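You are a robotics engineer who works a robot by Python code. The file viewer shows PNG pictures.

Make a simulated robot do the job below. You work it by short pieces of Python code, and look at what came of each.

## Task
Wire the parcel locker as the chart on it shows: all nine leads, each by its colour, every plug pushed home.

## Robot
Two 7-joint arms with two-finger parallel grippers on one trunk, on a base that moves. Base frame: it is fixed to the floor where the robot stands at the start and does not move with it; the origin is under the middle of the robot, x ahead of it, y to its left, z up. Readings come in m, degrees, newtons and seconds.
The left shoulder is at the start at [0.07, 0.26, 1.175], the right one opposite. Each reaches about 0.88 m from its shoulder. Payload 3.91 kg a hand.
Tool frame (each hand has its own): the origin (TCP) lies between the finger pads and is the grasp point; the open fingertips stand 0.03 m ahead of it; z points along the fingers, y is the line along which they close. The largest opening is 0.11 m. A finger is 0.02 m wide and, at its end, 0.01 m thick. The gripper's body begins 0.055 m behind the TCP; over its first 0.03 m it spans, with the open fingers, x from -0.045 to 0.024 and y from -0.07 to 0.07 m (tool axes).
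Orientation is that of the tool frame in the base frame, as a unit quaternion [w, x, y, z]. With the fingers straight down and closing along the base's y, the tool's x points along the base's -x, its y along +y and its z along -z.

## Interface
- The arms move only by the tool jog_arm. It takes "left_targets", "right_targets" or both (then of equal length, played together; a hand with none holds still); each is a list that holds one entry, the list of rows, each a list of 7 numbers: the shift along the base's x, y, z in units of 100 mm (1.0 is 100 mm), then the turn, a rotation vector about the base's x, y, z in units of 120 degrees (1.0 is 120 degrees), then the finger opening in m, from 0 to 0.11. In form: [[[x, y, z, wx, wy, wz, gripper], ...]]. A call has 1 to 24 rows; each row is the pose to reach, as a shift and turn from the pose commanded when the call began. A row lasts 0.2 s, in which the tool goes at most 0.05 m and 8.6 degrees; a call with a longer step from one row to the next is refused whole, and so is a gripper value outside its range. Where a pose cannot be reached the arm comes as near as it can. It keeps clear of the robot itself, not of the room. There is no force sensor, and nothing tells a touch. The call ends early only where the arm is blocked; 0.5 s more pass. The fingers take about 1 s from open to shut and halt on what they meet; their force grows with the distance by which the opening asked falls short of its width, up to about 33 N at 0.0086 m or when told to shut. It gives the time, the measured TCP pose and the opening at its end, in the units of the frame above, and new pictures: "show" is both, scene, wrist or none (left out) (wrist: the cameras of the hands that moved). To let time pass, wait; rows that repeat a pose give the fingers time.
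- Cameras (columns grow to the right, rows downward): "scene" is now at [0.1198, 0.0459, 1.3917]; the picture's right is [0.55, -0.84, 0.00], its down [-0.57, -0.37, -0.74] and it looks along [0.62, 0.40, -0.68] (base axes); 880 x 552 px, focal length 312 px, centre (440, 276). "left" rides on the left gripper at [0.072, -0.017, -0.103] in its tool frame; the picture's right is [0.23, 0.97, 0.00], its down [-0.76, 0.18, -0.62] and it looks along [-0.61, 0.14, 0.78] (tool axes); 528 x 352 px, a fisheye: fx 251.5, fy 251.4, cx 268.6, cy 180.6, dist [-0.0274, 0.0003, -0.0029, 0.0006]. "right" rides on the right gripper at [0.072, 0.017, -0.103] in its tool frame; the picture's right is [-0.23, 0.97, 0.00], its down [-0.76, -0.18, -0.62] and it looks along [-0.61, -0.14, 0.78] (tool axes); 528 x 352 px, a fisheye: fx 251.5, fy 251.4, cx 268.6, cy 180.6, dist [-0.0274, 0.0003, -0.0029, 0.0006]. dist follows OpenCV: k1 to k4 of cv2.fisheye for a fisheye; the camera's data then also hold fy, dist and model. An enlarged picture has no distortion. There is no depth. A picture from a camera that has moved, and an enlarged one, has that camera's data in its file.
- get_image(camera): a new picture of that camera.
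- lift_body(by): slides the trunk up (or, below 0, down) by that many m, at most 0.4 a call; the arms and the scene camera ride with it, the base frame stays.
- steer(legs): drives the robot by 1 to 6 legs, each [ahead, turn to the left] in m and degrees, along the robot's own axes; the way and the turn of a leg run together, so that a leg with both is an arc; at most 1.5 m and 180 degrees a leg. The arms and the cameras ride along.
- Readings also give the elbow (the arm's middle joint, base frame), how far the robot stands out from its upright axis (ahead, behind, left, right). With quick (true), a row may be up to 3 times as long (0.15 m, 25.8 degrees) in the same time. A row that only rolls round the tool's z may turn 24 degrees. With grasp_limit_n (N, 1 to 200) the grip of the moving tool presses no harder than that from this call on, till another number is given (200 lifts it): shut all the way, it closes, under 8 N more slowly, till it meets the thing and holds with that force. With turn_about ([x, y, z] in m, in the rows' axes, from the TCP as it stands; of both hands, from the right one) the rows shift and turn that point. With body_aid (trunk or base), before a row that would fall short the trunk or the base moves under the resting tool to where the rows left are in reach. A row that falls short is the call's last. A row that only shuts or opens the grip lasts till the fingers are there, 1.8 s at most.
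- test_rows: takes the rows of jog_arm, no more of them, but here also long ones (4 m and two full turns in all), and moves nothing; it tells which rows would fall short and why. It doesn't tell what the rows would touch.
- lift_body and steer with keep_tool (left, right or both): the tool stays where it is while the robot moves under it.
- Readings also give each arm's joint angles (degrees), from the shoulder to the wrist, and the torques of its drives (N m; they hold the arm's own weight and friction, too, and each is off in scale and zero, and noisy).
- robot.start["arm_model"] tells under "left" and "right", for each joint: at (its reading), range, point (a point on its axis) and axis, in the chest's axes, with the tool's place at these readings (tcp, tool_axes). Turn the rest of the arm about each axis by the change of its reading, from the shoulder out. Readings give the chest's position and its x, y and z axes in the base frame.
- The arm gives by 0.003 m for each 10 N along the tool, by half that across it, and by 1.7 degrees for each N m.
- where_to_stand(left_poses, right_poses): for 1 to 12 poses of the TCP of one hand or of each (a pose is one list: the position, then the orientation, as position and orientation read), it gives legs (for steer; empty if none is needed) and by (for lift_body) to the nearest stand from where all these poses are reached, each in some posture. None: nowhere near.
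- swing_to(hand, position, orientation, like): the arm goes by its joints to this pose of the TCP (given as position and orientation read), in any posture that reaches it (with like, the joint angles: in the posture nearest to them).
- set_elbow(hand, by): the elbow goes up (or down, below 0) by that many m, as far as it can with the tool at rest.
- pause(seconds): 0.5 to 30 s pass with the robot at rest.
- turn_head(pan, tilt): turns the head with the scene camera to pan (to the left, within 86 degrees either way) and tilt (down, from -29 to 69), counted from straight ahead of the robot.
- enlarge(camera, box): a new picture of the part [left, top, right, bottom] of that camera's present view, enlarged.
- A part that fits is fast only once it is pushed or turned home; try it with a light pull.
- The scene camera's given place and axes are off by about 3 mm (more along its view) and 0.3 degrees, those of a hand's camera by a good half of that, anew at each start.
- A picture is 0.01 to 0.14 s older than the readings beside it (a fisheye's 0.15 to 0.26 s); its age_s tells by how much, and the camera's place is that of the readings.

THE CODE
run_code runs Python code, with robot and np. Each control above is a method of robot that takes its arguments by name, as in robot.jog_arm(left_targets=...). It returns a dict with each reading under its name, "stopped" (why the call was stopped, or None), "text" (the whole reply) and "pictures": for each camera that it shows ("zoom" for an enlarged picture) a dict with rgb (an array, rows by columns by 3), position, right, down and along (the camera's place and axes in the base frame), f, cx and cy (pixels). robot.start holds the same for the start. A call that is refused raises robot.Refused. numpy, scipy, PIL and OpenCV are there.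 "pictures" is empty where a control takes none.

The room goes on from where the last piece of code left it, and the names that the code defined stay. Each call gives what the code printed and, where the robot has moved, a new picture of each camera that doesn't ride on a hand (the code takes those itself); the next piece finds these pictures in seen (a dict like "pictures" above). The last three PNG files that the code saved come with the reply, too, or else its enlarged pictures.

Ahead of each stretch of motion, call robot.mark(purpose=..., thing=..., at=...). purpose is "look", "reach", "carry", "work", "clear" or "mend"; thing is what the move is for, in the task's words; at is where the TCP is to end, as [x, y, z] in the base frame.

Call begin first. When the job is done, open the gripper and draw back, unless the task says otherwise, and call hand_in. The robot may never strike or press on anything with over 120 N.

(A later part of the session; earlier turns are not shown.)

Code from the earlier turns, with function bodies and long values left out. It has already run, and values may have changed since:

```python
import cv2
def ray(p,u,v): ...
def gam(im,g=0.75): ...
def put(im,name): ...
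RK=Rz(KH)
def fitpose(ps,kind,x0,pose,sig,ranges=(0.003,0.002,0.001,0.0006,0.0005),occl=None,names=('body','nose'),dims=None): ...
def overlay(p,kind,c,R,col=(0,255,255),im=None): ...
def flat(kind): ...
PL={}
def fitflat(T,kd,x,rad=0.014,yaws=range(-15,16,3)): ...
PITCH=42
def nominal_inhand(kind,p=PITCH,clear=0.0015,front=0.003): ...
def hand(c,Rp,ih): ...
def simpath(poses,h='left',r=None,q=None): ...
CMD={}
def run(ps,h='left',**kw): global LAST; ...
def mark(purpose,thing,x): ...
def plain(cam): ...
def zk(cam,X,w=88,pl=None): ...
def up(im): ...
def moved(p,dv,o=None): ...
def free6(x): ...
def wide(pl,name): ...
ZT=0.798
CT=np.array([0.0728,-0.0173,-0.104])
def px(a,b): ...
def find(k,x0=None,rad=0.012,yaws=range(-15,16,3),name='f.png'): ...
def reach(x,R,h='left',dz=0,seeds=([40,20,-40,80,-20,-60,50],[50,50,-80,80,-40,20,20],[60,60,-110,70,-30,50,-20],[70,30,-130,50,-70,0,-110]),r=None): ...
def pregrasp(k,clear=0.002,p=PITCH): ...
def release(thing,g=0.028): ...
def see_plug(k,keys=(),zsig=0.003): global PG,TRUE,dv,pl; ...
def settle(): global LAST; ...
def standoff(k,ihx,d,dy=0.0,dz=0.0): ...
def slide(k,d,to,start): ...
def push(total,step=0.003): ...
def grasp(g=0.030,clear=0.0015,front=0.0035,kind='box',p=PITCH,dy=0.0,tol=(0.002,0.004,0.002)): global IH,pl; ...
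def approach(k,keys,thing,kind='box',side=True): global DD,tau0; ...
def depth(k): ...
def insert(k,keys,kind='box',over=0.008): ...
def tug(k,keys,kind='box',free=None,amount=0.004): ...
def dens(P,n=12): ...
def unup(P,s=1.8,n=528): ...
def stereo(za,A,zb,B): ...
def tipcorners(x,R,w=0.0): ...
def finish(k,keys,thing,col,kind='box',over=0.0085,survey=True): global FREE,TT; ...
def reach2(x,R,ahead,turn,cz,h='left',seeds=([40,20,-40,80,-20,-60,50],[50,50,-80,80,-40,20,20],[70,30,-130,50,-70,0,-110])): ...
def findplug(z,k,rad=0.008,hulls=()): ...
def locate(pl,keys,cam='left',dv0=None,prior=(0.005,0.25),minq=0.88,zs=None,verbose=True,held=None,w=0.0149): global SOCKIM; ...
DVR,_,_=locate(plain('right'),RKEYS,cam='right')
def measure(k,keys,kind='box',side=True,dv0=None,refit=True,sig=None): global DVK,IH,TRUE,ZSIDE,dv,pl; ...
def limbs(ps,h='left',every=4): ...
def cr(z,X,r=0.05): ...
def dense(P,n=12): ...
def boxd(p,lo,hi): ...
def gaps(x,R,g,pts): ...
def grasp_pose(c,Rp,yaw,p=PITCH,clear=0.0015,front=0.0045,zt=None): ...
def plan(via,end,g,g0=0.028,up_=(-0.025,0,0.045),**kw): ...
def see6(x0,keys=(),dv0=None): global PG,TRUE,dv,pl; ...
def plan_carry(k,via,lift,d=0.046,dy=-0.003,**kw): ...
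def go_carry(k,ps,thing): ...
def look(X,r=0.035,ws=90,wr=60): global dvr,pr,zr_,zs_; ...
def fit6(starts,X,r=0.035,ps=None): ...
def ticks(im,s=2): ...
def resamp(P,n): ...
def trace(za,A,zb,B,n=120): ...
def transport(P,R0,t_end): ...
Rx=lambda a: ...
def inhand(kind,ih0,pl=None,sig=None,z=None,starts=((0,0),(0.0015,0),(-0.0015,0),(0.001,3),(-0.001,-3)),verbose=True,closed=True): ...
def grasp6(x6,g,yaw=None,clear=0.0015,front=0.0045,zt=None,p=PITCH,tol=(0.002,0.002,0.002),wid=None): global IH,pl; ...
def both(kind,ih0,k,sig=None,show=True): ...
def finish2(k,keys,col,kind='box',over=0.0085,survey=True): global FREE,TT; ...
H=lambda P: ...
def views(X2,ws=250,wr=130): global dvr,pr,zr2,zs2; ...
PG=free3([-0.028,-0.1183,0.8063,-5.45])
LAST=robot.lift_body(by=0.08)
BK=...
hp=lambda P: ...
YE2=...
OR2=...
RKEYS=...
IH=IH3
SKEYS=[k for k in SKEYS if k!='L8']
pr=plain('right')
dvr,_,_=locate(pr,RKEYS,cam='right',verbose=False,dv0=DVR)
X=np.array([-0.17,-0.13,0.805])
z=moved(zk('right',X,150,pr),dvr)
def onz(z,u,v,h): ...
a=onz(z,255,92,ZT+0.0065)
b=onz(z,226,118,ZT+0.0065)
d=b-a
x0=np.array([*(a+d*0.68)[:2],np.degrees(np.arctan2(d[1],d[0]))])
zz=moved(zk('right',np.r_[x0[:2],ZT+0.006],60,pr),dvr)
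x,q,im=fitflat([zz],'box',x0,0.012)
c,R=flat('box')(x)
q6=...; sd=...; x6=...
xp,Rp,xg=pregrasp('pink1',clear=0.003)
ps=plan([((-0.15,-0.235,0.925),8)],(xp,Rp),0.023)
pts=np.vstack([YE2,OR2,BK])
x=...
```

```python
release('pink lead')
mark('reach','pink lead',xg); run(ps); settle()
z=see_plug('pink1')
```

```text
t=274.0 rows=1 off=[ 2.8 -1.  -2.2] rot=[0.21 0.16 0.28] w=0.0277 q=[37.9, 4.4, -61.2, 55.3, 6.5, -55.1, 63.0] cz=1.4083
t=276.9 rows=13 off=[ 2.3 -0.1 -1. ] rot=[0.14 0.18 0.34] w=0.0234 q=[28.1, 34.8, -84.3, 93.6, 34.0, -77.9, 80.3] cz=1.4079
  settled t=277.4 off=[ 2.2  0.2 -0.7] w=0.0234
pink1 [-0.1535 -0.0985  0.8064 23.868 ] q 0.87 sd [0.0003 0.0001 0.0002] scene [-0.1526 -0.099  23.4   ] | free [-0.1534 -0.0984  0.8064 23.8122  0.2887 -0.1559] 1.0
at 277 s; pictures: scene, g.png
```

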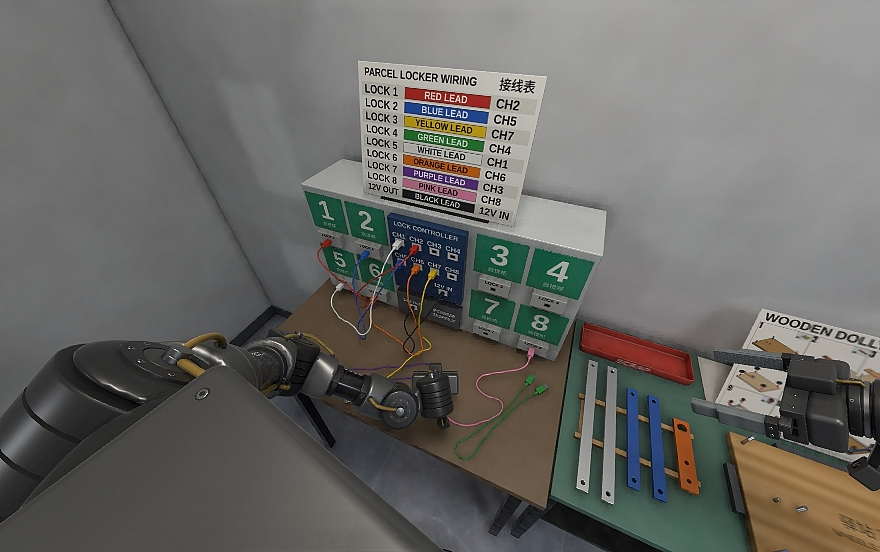

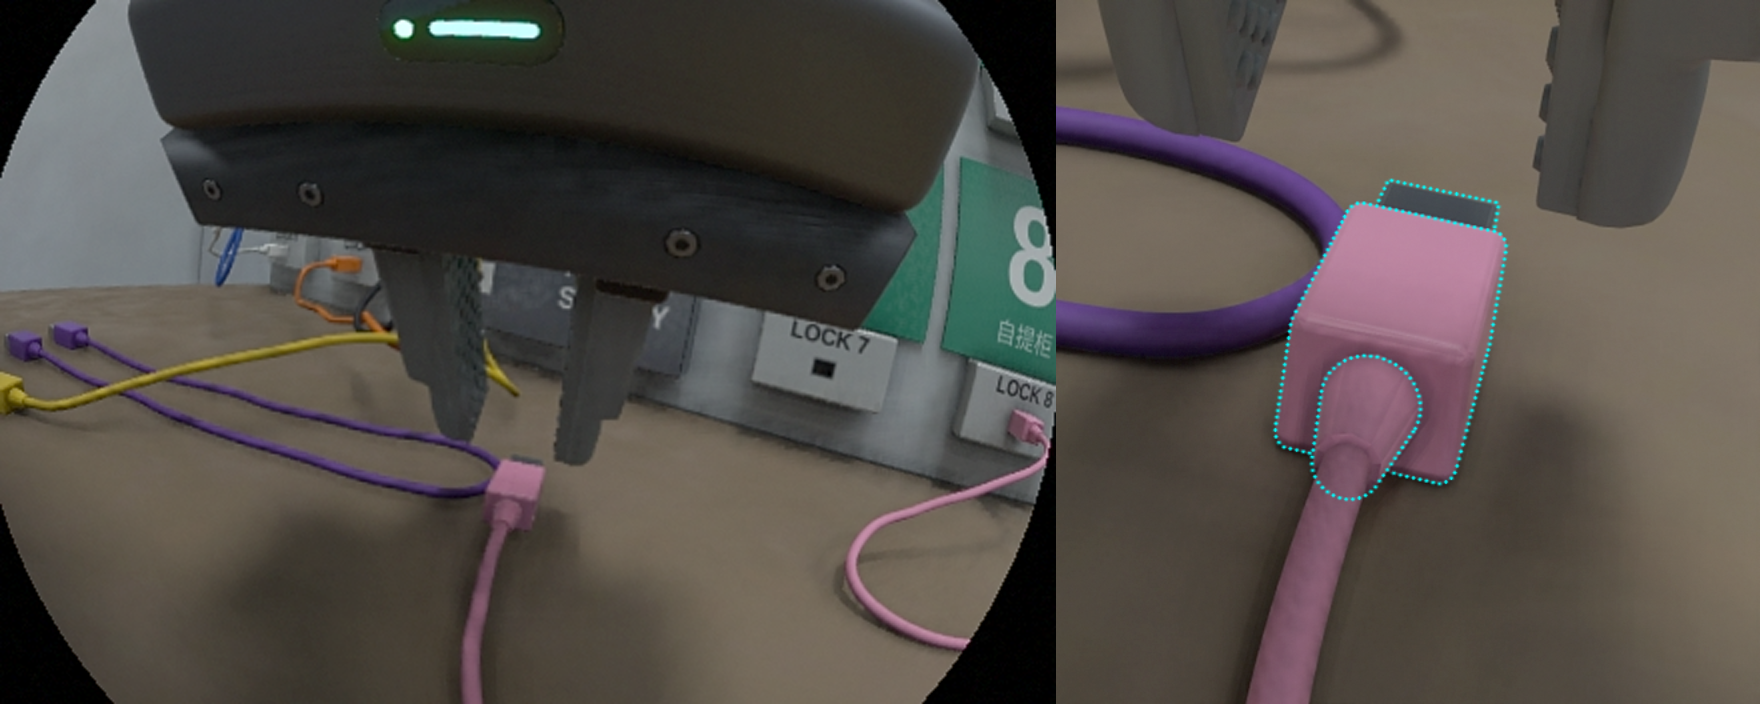

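```python
print(z['rgb'].shape)
c,R=PG
# pixels in the right panel (704 px) -> zoom
uv=np.array([(1056,318),(1120,332),(1180,336),(1240,322),(1290,298),(1325,265),(1325,215),(1280,180),(1220,155),(1150,135),(1070,120)],float)
uv[:,0]-=1056; n=z['rgb'].shape[0]; uv=(704-uv)*n/704-0.5
PP=np.array([onz(z,u,v,c[2]-0.0045) for u,v in uv]); print(((PP-c)@R*1000).round(1))
PPd=resamp(PP,80)
for clear in (0.0015,0.0025,0.0035):
  for g in (0.023,0.016):
    x,Rg=hand(c,R,nominal_inhand('box',p=PITCH,clear=clear,front=0.0045)); print(clear,g,gaps(x,Rg,g,PPd))
```

```text
(528, 528, 3)
[[-16.1  31.3  -4.5]
 [-16.   25.1  -4.5]
 [-14.3  19.8  -4.5]
 [ -9.2  15.4  -4.5]
 [ -2.4  12.1  -4.5]
 [  6.2  10.4  -4.5]
 [ 18.   13.   -4.5]
 [ 24.6  19.8  -4.5]
 [ 27.9  27.9  -4.5]
 [ 29.3  37.   -4.5]
 [ 28.7  46.7  -4.5]]
0.0015 0.023 {'finger': 2, 'rail': 87, 'body': 117, 'cam': 142}
0.0015 0.016 {'finger': 2, 'rail': 87, 'body': 117, 'cam': 142}
0.0025 0.023 {'finger': 3, 'rail': 88, 'body': 118, 'cam': 143}
0.0025 0.016 {'finger': 3, 'rail': 88, 'body': 118, 'cam': 143}
0.0035 0.023 {'finger': 3, 'rail': 88, 'body': 118, 'cam': 143}
0.0035 0.016 {'finger': 4, 'rail': 88, 'body': 118, 'cam': 143}
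at 277 s; pictures: none, as the robot has not moved
```

```python
ok=grasp(0.023,clear=0.0028,front=0.0045); print(ok,IH)
```

```text
move mm [  7.3   1.4 -24.2] [-0.1 -0.3  0.3]
t=278.7 rows=4 off=[ 1.  -0.7 -0.6] rot=[ 0.19  0.34 -0.22] w=0.0234 q=[25.5, 32.6, -80.5, 87.6, 31.0, -73.2, 80.7] cz=1.4084
  settled t=279.2 off=[ 1.1 -0.9 -0.8] w=0.0234
  in hand: d mm [-0.15  0.62  1.03] ypr [ 0.63 -0.45 -0.05] q 0.99 sd [0.52 0.06 0.17] [0.22 0.23 0.39] others [1.0, 1.0, 1.0]
t=280.0 rows=1 off=[ 1.2 -1.  -0.6] rot=[ 0.19  0.34 -0.22] w=0.0148 q=[25.5, 32.5, -80.5, 87.6, 31.0, -73.2, 80.7] cz=1.4084
  settled t=280.5 off=[ 1.2 -1.  -0.6] w=0.0148
  in hand: d mm [ 0.16 -0.41  0.34] ypr [-0.3   0.39 -0.14] q 0.93 sd [0.35 0.11 0.12] [0.25 0.22 0.33] others [0.88, 0.88]
True (array([-0.0078, -0.0007,  0.0392]), array([[-0.7477, -0.0023, -0.664 ],
       [-0.0053,  1.    ,  0.0024],
       [ 0.664 ,  0.0054, -0.7477]]))
at 281 s; pictures: scene, h.png
```

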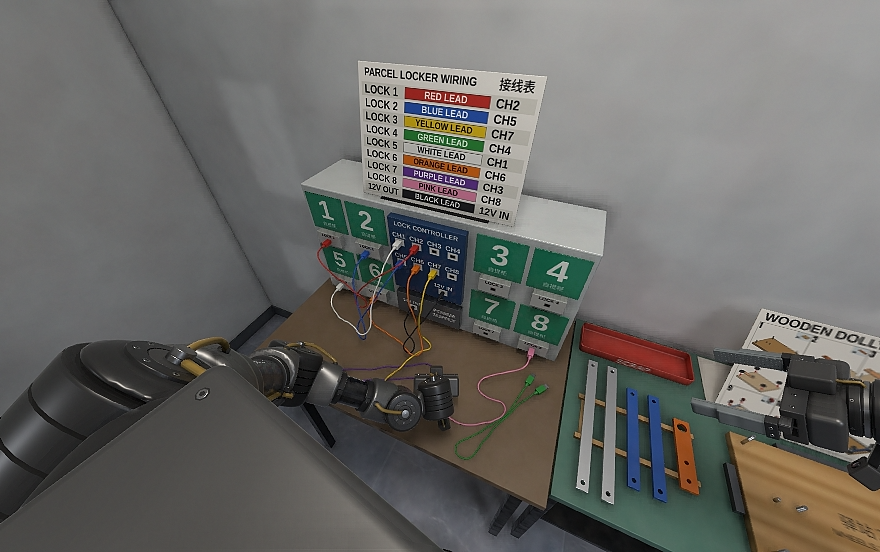

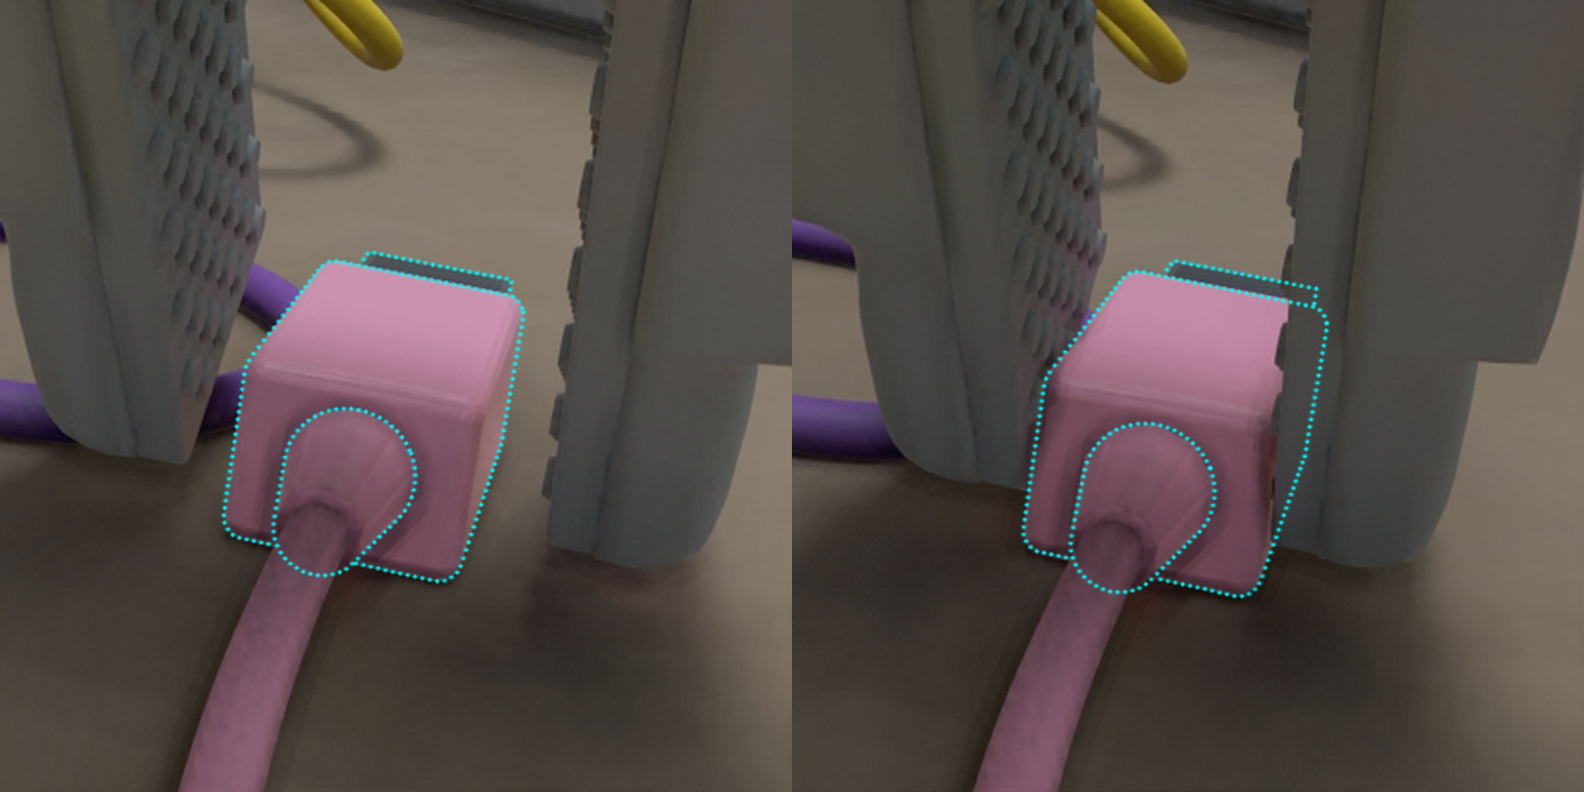

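```python
ps=plan_carry('C8',[((-0.165,-0.112,0.93),2,46),((-0.135,-0.092,1.045),-4,46)],(0,0,0.03))
pts=np.vstack([YE2,OR2,BK])
for x,R,g in ps: print(x.round(3),gaps(x,R,0.016,pts))
```

```text
rows 12 max err 0.0001 min margin 9 end q [ 41.  45. -41. 108. -73. -61. 126.]
every row is in reach
shoulder [-0.6  -0.07  1.41] elbow end [-0.36  0.14  1.21] max x -0.36 wrist end [-0.21 -0.08  1.21] max x -0.21
[-0.186 -0.113  0.841] {'finger': 55, 'rail': 92, 'body': 124, 'cam': 180}
[-0.185 -0.113  0.859] {'finger': 54, 'rail': 100, 'body': 133, 'cam': 182}
[-0.181 -0.113  0.881] {'finger': 60, 'rail': 106, 'body': 141, 'cam': 179}
[-0.173 -0.113  0.905] {'finger': 70, 'rail': 100, 'body': 138, 'cam': 172}
[-0.165 -0.111  0.931] {'finger': 77, 'rail': 95, 'body': 135, 'cam': 170}
[-0.156 -0.106  0.966] {'finger': 67, 'rail': 105, 'body': 140, 'cam': 182}
[-0.146 -0.099  1.004] {'finger': 65, 'rail': 120, 'body': 153, 'cam': 192}
[-0.134 -0.093  1.037] {'finger': 71, 'rail': 133, 'body': 166, 'cam': 192}
[-0.115 -0.088  1.054] {'finger': 71, 'rail': 135, 'body': 168, 'cam': 186}
[-0.097 -0.084  1.063] {'finger': 69, 'rail': 133, 'body': 165, 'cam': 179}
[-0.086 -0.081  1.068] {'finger': 70, 'rail': 131, 'body': 164, 'cam': 176}
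[-0.082 -0.081  1.07 ] {'finger': 70, 'rail': 131, 'body': 164, 'cam': 176}
at 281 s; pictures: scene
```

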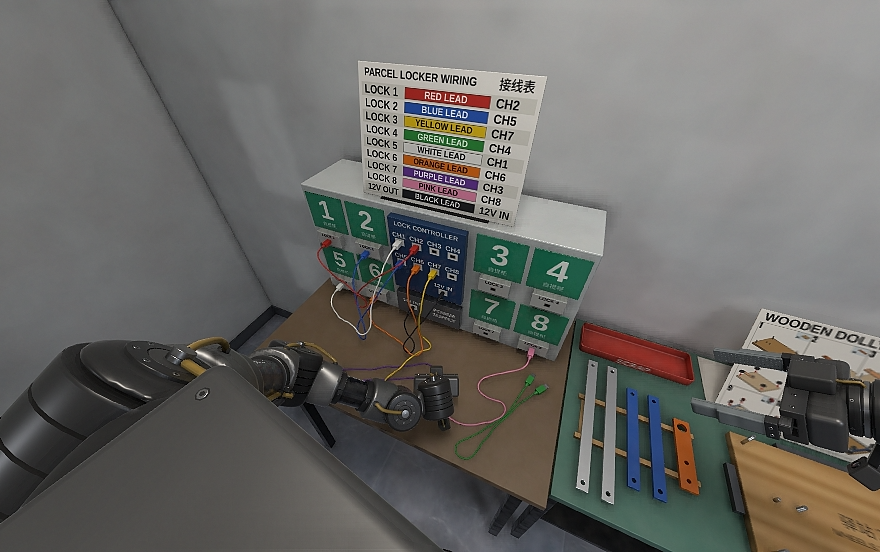

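```python
print([ (j['range']) for j in robot.start['arm_model']['left']['joints']] if 'joints' in robot.start['arm_model']['left'] else robot.start['arm_model']['left'])
for via in ([((-0.16,-0.112,0.93),0,50),((-0.125,-0.092,1.04),-8,52)],[((-0.15,-0.118,0.93),-2,52),((-0.115,-0.095,1.04),-6,52)]):
    ps=plan_carry('C8',via,(0,0,0.03))
    o=simpath([(x,R) for x,R,g in ps])
    for (x,R,g),(q,e,m) in zip(ps,o): print(x.round(3),q.round(),round(m),min(gaps(x,R,0.016,pts).values()))
print(reach(*standoff('C8',IH,0.046)),reach(*standoff('C8',IH,0.0)))
```

```text
{'at': [-0.12, 146.68, 14.06, 107.83, -76.18, 56.69, 122.9], 'range': [[-66.0, 170.0], [-23.0, 147.0], [-147.0, 147.0], [2.0, 144.0], [-84.0, 84.0], [-115.0, 115.0], [-172.0, 172.0]], 'point': [[0.0699, 0.1876, 0.0001], [0.0699, 0.2599, 0.0001], [0.0701, 0.3223, 0.095], [0.1006, 0.4614, 0.3204], [0.3241, 0.3919, 0.316], [0.3594, 0.4462, 0.2735], [0.3594, 0.4462, 0.2185]], 'axis': [[0.0, -1.0, -0.0002], [1.0, 0.0, -0.002], [-0.0016, -0.5492, -0.8357], [0.2418, 0.8107, -0.5332], [-0.2986, -0.4607, -0.8358], [-0.8387, 0.5445, -0.0005], [-0.0005, 0.0001, 1.0]], 'slides': [False, False, False, False, False, False, False], 'tcp': [0.3595, 0.4462, 0.0835], 'tool_axes': [[-1.0, 0.0016, -0.0005], [0.0016, 1.0, -0.0001], [0.0005, -0.0001, -1.0]]}
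rows 13 max err 0.0001 min margin 16 end q [ 50.  49. -56. 109. -67. -58. 132.]
every row is in reach
shoulder [-0.6  -0.07  1.41] elbow end [-0.34  0.15  1.25] max x -0.34 wrist end [-0.21 -0.08  1.21] max x -0.21
[-0.186 -0.113  0.841] [ 26.  33. -81.  89.  33. -74.  79.] 41 55
[-0.185 -0.113  0.858] [ 29.  35. -84.  93.  32. -76.  82.] 39 54
[-0.181 -0.113  0.877] [ 30.  38. -87.  97.  35. -75.  77.] 40 58
[-0.173 -0.113  0.897] [ 31.  40. -87. 100.  38. -71.  70.] 44 66
[-0.165 -0.112  0.917] [ 29.  43. -83. 104.  37. -65.  63.] 40 75
[-0.156 -0.109  0.943] [ 26.  46. -75. 107.  31. -61.  59.] 37 69
[-0.145 -0.103  0.977] [ 23.  48. -65. 112.  20. -61.  60.] 32 59
[-0.134 -0.097  1.012] [ 20.  50. -53. 115.   4. -61.  66.] 29 62
[-0.12  -0.091  1.04 ] [ 22.  50. -44. 117. -18. -62.  80.] 27 67
[-0.104 -0.086  1.054] [ 30.  49. -41. 114. -45. -63. 103.] 30 67
[-0.092 -0.083  1.063] [ 38.  48. -44. 111. -62. -62. 119.] 22 68
[-0.085 -0.081  1.068] [ 45.  48. -50. 109. -68. -60. 128.] 16 69
[-0.082 -0.081  1.07 ] [ 50.  49. -56. 109. -67. -58. 132.] 17 70
rows 13 max err 0.0001 min margin 13 end q [ 45.  47. -48. 108. -70. -60. 129.]
every row is in reach
shoulder [-0.6  -0.07  1.41] elbow end [-0.35  0.15  1.23] max x -0.35 wrist end [-0.21 -0.08  1.21] max x -0.21
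[-0.186 -0.113  0.841] [ 26.  33. -81.  89.  33. -74.  79.] 41 55
[-0.185 -0.114  0.858] [ 29.  35. -85.  93.  32. -76.  82.] 39 54
[-0.179 -0.114  0.877] [ 30.  37. -87.  96.  36. -75.  76.] 40 58
[-0.169 -0.116  0.895] [ 31.  40. -88.  99.  39. -70.  69.] 45 65
[-0.159 -0.117  0.914] [ 29.  42. -84. 102.  39. -64.  62.] 42 74
[-0.149 -0.116  0.936] [ 26.  44. -77. 105.  33. -59.  58.] 39 71
[-0.137 -0.11   0.969] [ 24.  47. -67. 109.  23. -60.  58.] 35 57
[-0.126 -0.102  1.005] [ 21.  48. -55. 113.   9. -61.  63.] 31 57
[-0.114 -0.095  1.036] [ 20.  48. -42. 115. -13. -63.  73.] 29 64
[-0.101 -0.089  1.052] [ 26.  46. -36. 114. -42. -65.  96.] 30 67
[-0.091 -0.084  1.062] [ 34.  45. -36. 111. -63. -64. 114.] 21 68
[-0.084 -0.081  1.068] [ 40.  45. -41. 109. -71. -62. 124.] 13 69
[-0.082 -0.081  1.07 ] [ 45.  47. -48. 108. -70. -60. 129.] 14 70
(27, [15, 4, 4, 112, 11, -85, -6]) (30, [21, 7, 10, 102, -22, -82, 22])
at 281 s; pictures: scene
```

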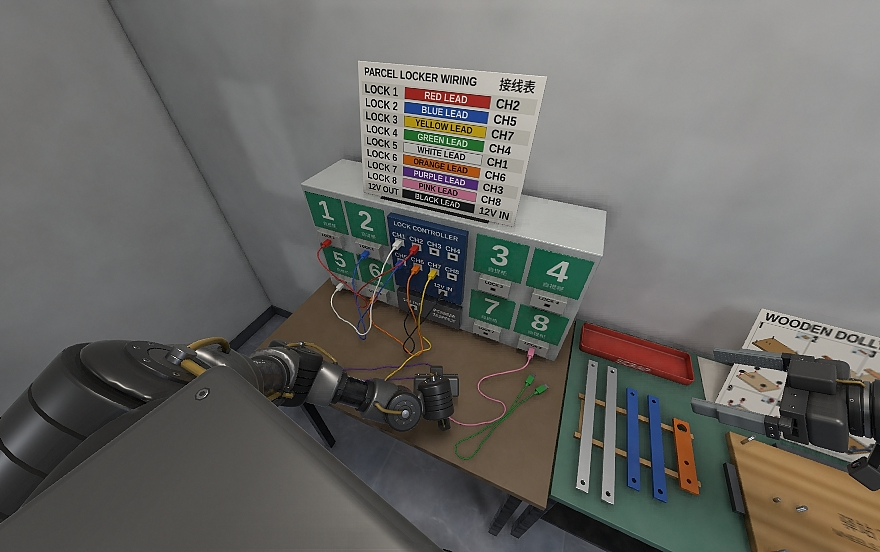

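```python
ps=plan_carry('C8',[((-0.16,-0.112,0.93),0,50),((-0.125,-0.092,1.04),-8,52)],(0,0,0.03))
go_carry('C8',ps,'pink lead')
RKEYS=['L4','L3','L7','C4']
IH2=measure('C8',['C8','C4','C3','L3']); IH3=both('box',IH2,'C8')
```

```text
rows 13 max err 0.0001 min margin 16 end q [ 50.  49. -56. 109. -67. -58. 132.]
every row is in reach
shoulder [-0.6  -0.07  1.41] elbow end [-0.34  0.15  1.25] max x -0.34 wrist end [-0.21 -0.08  1.21] max x -0.21
t=283.6 rows=13 off=[ 2.3 -0.3 -1.1] rot=[0.36 0.04 0.15] w=0.0148 q=[56.8, 50.1, -67.3, 108.7, -63.6, -56.1, 135.3] cz=1.4087
  settled t=284.5 off=[ 2.4 -0.5 -1.4] w=0.0147
  in hand: d mm [ 0.11  0.03 -0.07] ypr [ 0.12  0.12 -0.13] q 0.95 sd [0.28 0.09 0.1 ] [0.21 0.2  0.26] others [0.93]
  skip C4 0
  skip C3 0
  loc mm [ 0.85  0.7  -2.49] deg [-0.03  0.02  0.02] sd [0.55 0.93 0.87] [0.11 0.25 0.24]
  res {'C8': [0.0, 0.0, 0.99], 'L3': [-0.01, -0.01, 0.99]}
true-cmd [ 5.63  0.8  -3.24] [ 0.28 -0.05 -0.08]
PLUG - SOCKET mm [-44.75  -2.1   -0.28] ypr [0.04 0.17 0.15] torques [20.27, 4.73, 5.92, 3.24, 0.66, -0.54, -0.05]
  starts [(0.96, 0.6), (0.96, 0.6), (0.96, 0.6)]
  both: d mm [ 0.64  0.15 -0.12] [ 0.09  0.58 -0.04] sd [0.17 0.1  0.08] PLUG - SOCKET mm [-44.11  -1.96  -0.4 ] ypr [0.12 0.74 0.11]
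at 284 s; pictures: scene, a.png, m.png
```

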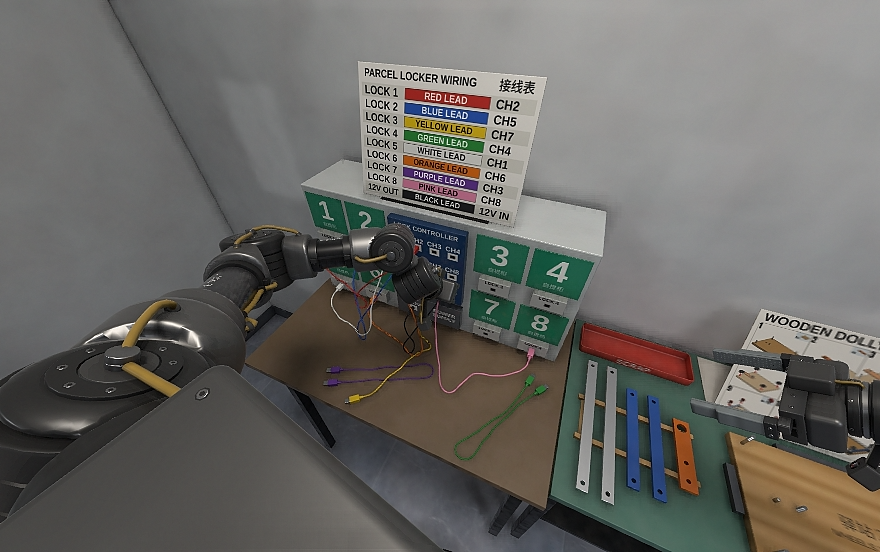

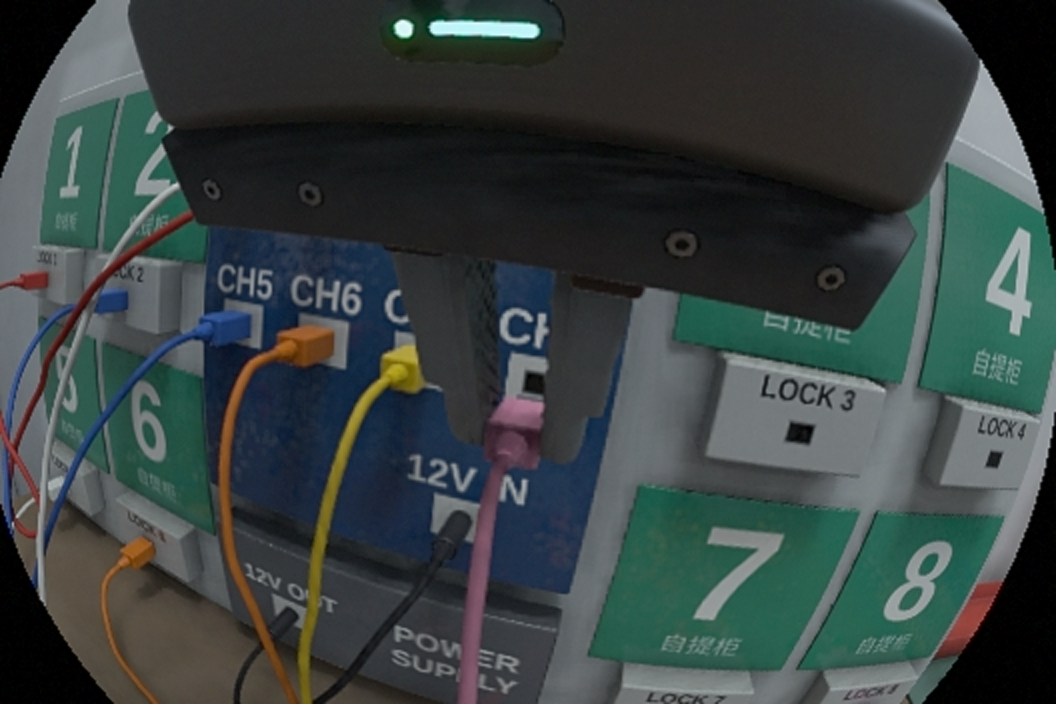

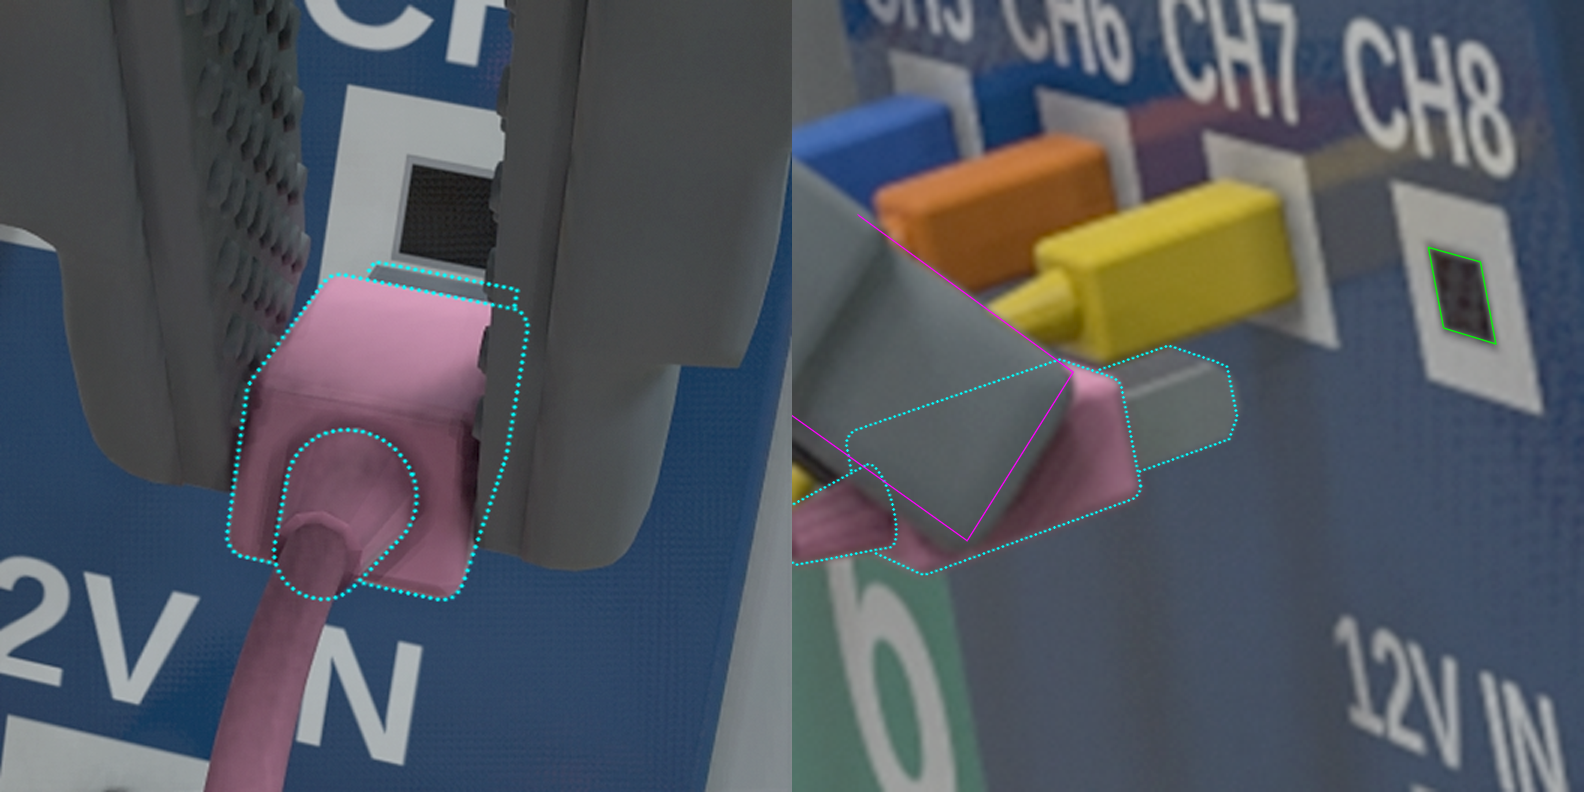

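```python
IH=IH3
ok=finish('C8',['L3','L4','C6'],'pink lead','pink'); print(ok)
```

```text
t=285.9 rows=5 off=[ 2.  -1.5  0.9] rot=[0.07 0.2  0.22] w=0.0147 q=[57.9, 48.9, -66.4, 102.3, -60.3, -52.3, 129.2] cz=1.4087
  settled t=286.4 off=[ 2.1 -1.4  0.7] w=0.0147
  loc mm [ 1.17  0.5  -1.58] deg [-0.09 -0.05  0.  ] sd [0.45 0.34 0.72] [0.07 0.23 0.1 ]
  res {'L3': [-0.0, -0.0, 0.99], 'L4': [0.01, 0.02, 1.0], 'C6': [-0.01, 0.11, 0.95]}
true-cmd [ 6.12  1.22 -3.05] [-0.06  0.06  0.09]
PLUG - SOCKET mm [-15.55   0.38   0.13] ypr [ 0.18 -0.11 -0.34] torques [21.28, 4.65, 6.13, 3.52, 0.68, -0.49, -0.05]
  socket seen at [ 0.   -0.02  0.02] match 0.98
t=288.6 rows=9 off=[-5.1 -2.1  0.5] rot=[0.49 0.65 0.05] w=0.0147 q=[59.9, 47.4, -67.9, 97.3, -58.4, -50.1, 125.4] cz=1.4071
  settled t=289.1 off=[-5.1 -2.1  0.5] w=0.0147
push N [15.9  0.3 -3. ]
  loc mm [ 1.25  0.63 -2.16] deg [-0.07 -0.02  0.02] sd [0.46 0.94 0.67] [0.13 0.24 0.21]
  res {'L3': [-0.0, -0.0, 0.99], 'C6': [0.0, 0.06, 0.94]}
true-cmd [-1.94  1.3  -2.81] [ 0.43  0.54 -0.33]
PLUG - SOCKET mm [ 0.23  0.03 -0.01] ypr [-0.42 -0.48  0.49] torques [28.03, 3.66, 8.39, 0.15, 2.2, -1.74, -0.11]
t=290.0 rows=3 off=[ 5.5 -1.5 -1.4] rot=[ 0.41 -0.26  0.42] w=0.0147 q=[59.3, 48.0, -67.7, 99.5, -58.1, -52.0, 126.4] cz=1.4083
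  settled t=290.5 off=[ 5.5 -1.5 -1.5] w=0.0147
push N [-7.7 -3.1  0.3]
  loc mm [ 0.98  0.03 -2.42] deg [-0.04 -0.01 -0.03] sd [0.46 0.94 0.67] [0.12 0.24 0.21]
  res {'L3': [0.0, -0.0, 0.99], 'C6': [0.02, 0.02, 0.94]}
true-cmd [ 9.66  0.88 -3.53] [ 0.32 -0.41  0.16]
PLUG - SOCKET mm [ 0.19 -0.17 -0.19] ypr [0.06 0.47 0.38] torques [18.19, 3.27, 4.62, 6.01, 0.2, 0.91, -0.14]
moved in the pull mm -0.04
True
at 291 s; pictures: scene, n.png, m.png, top.png
```

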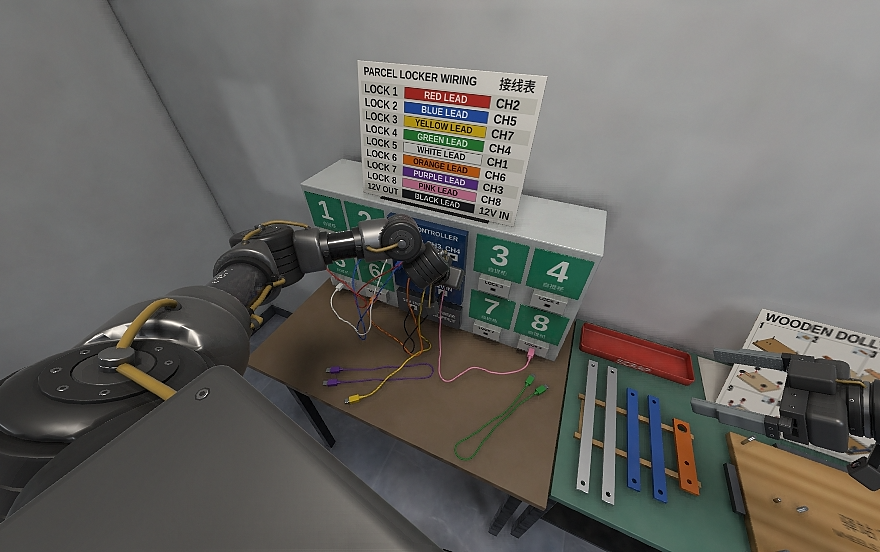

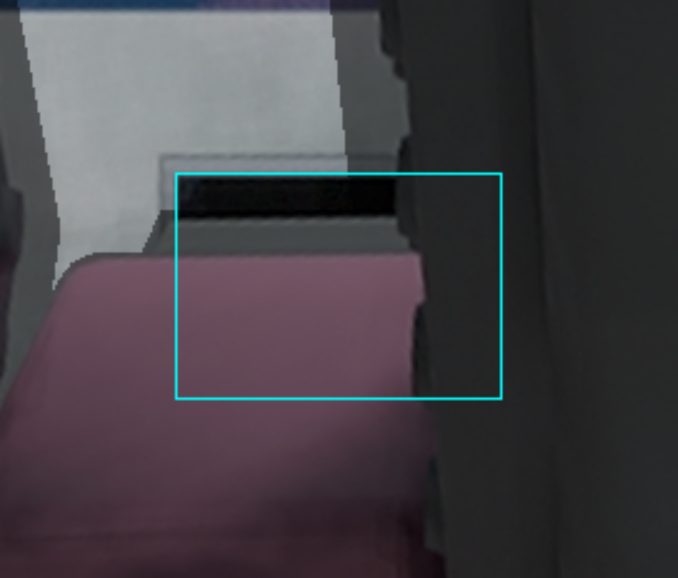

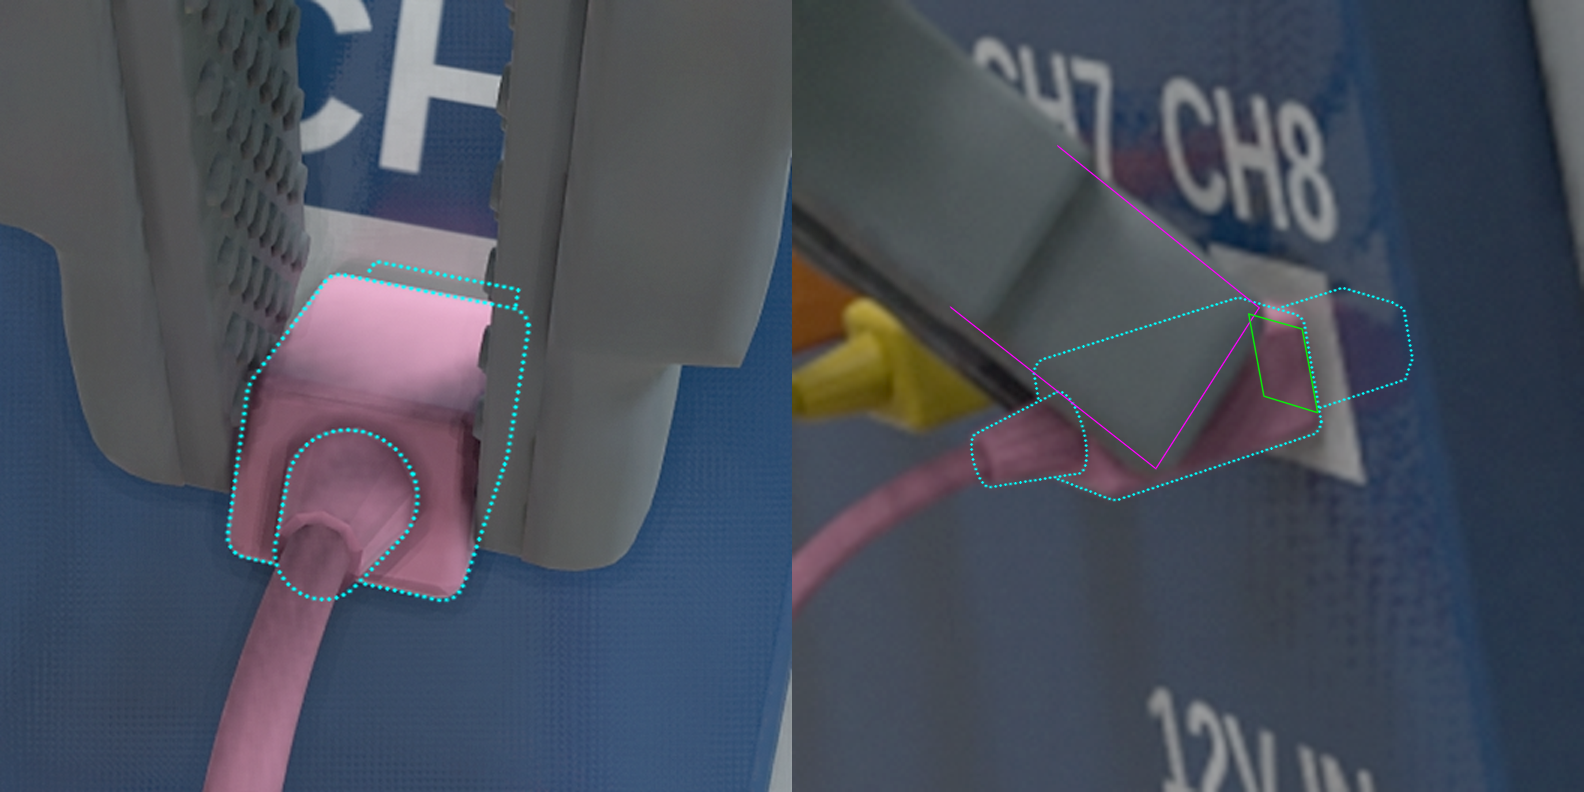

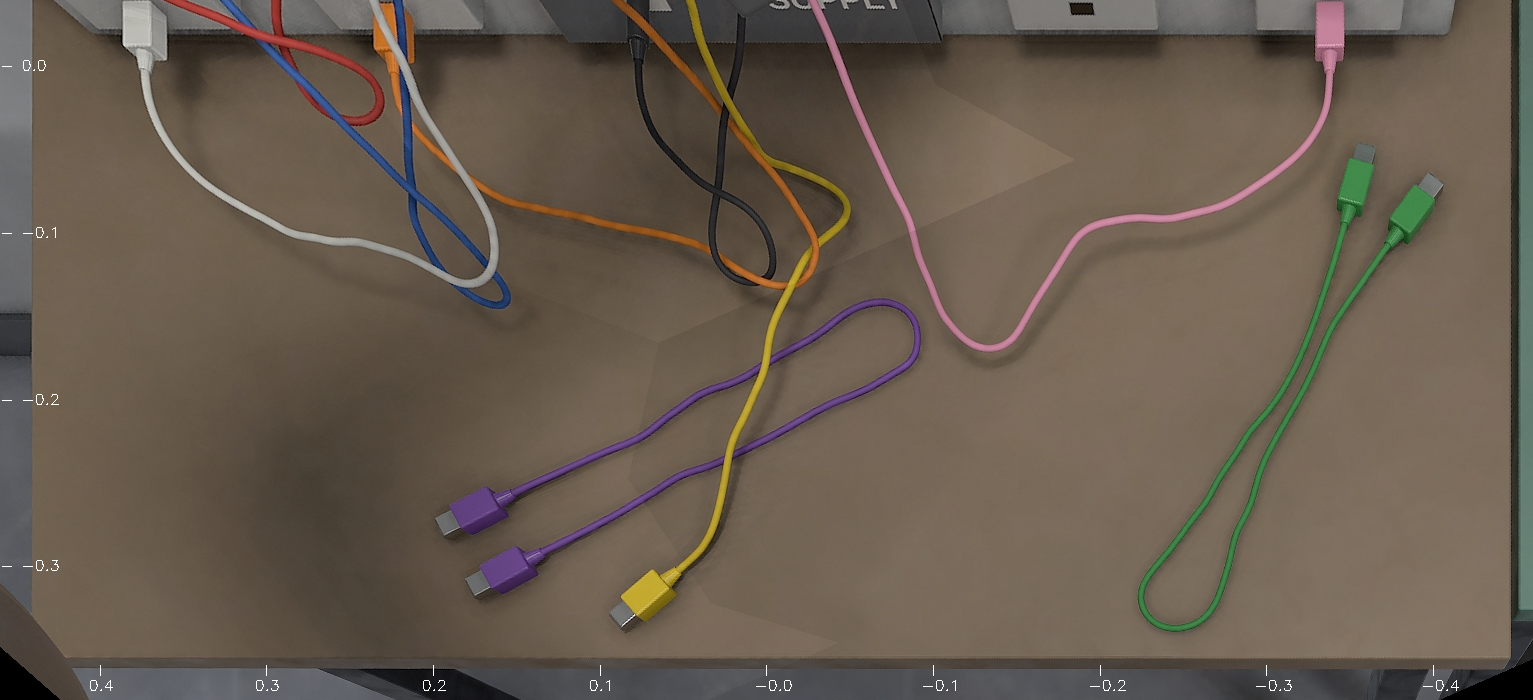

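```python
ims=[]
for k,a,b in [('yellow2',(665,580),(617,621)),('purple1',(497,500),(440,524)),('purple2',(528,560),(470,587)),('green1',(1350,206),(1366,146)),('green2',(1398,232),(1436,178))]:
    ims.append(find(k,px(a,b)))
put(np.hstack(ims),'f.png')
print(RK.round(3)); print(LAST['chest position'])
seeds=([74,37,-136,74,-75,-6,-98],[70,30,-130,50,-70,0,-110],[60,60,-110,70,-30,50,-20],[90,60,-140,80,-60,30,-100],[40,20,-40,80,-70,-60,-100],[100,80,-130,90,-70,40,-120],[30,0,-60,70,-70,-30,-130],[20,-10,20,80,60,-80,-160])
for p in (42,35,28):
    for dz in (0.015,0,-0.05,-0.1,-0.15):
        xp,Rp,xg=pregrasp('yellow2',p=p); print(p,dz,reach(xg,Rp,dz=dz,seeds=seeds))
```

```text
yellow2 [ -0.3255   0.0806 131.1547] 0.85
purple1 [ -0.2722   0.1842 117.8005] 0.9
purple2 [ -0.3081   0.1662 119.0173] 0.93
green1 [ -0.0598  -0.3563 -15.703 ] 0.72
green2 [ -0.0781  -0.3941 -36.9154] 0.86
[[ 0.986 -0.166  0.   ]
 [ 0.166  0.986  0.   ]
 [ 0.     0.     1.   ]]
[0.071, -0.0002, 1.4083]
42 0.015 (11, [60, 23, -132, 58, -73, 4, -85])
42 0 (11, [63, 25, -133, 63, -73, 4, -82])
42 -0.05 (10, [71, 28, -136, 77, -74, 4, -76])
42 -0.1 (8, [79, 31, -138, 88, -76, 6, -71])
42 -0.15 (7, [86, 33, -140, 97, -77, 8, -67])
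35 0.015 (15, [61, 30, -127, 68, -69, -3, -83])
35 0 (15, [64, 31, -128, 72, -69, -3, -81])
35 -0.05 (13, [72, 35, -132, 84, -71, -2, -75])
35 -0.1 (11, [80, 37, -134, 94, -73, -1, -70])
35 -0.15 (9, [88, 39, -137, 103, -75, 2, -67])
28 0.015 (19, [61, 37, -122, 76, -65, -10, -84])
28 0 (18, [63, 38, -123, 79, -66, -10, -82])
28 -0.05 (16, [71, 41, -127, 90, -68, -9, -76])
28 -0.1 (13, [80, 43, -131, 100, -71, -7, -71])
28 -0.15 (11, [89, 45, -134, 108, -73, -4, -67])
at 291 s; pictures: f.png
```

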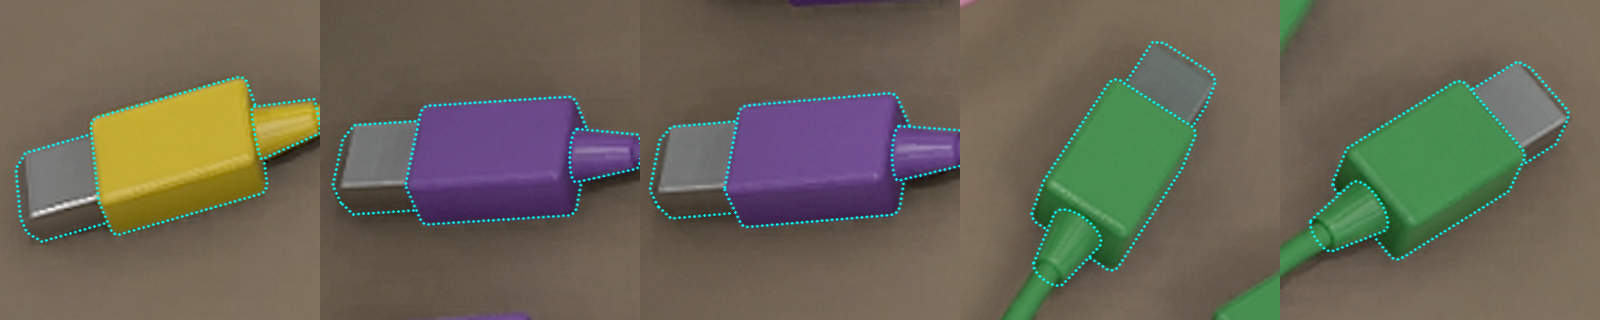

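```python
views(np.array([-0.14,-0.09,0.88]),ws=200,wr=170)
print(YE2[::10].round(3))
```

```text
[[-0.068 -0.016  0.984]
 [-0.085 -0.02   0.971]
 [-0.099 -0.02   0.952]
 [-0.101 -0.019  0.92 ]
 [-0.096 -0.017  0.887]
 [-0.085 -0.015  0.853]
 [-0.074 -0.026  0.826]
 [-0.084 -0.046  0.815]
 [-0.112 -0.045  0.83 ]
 [-0.136 -0.032  0.838]
 [-0.159 -0.021  0.839]
 [-0.181 -0.012  0.836]
 [-0.203 -0.006  0.832]
 [-0.221  0.007  0.824]
 [-0.23   0.009  0.832]]
at 291 s; pictures: s2.png, r2.png
```

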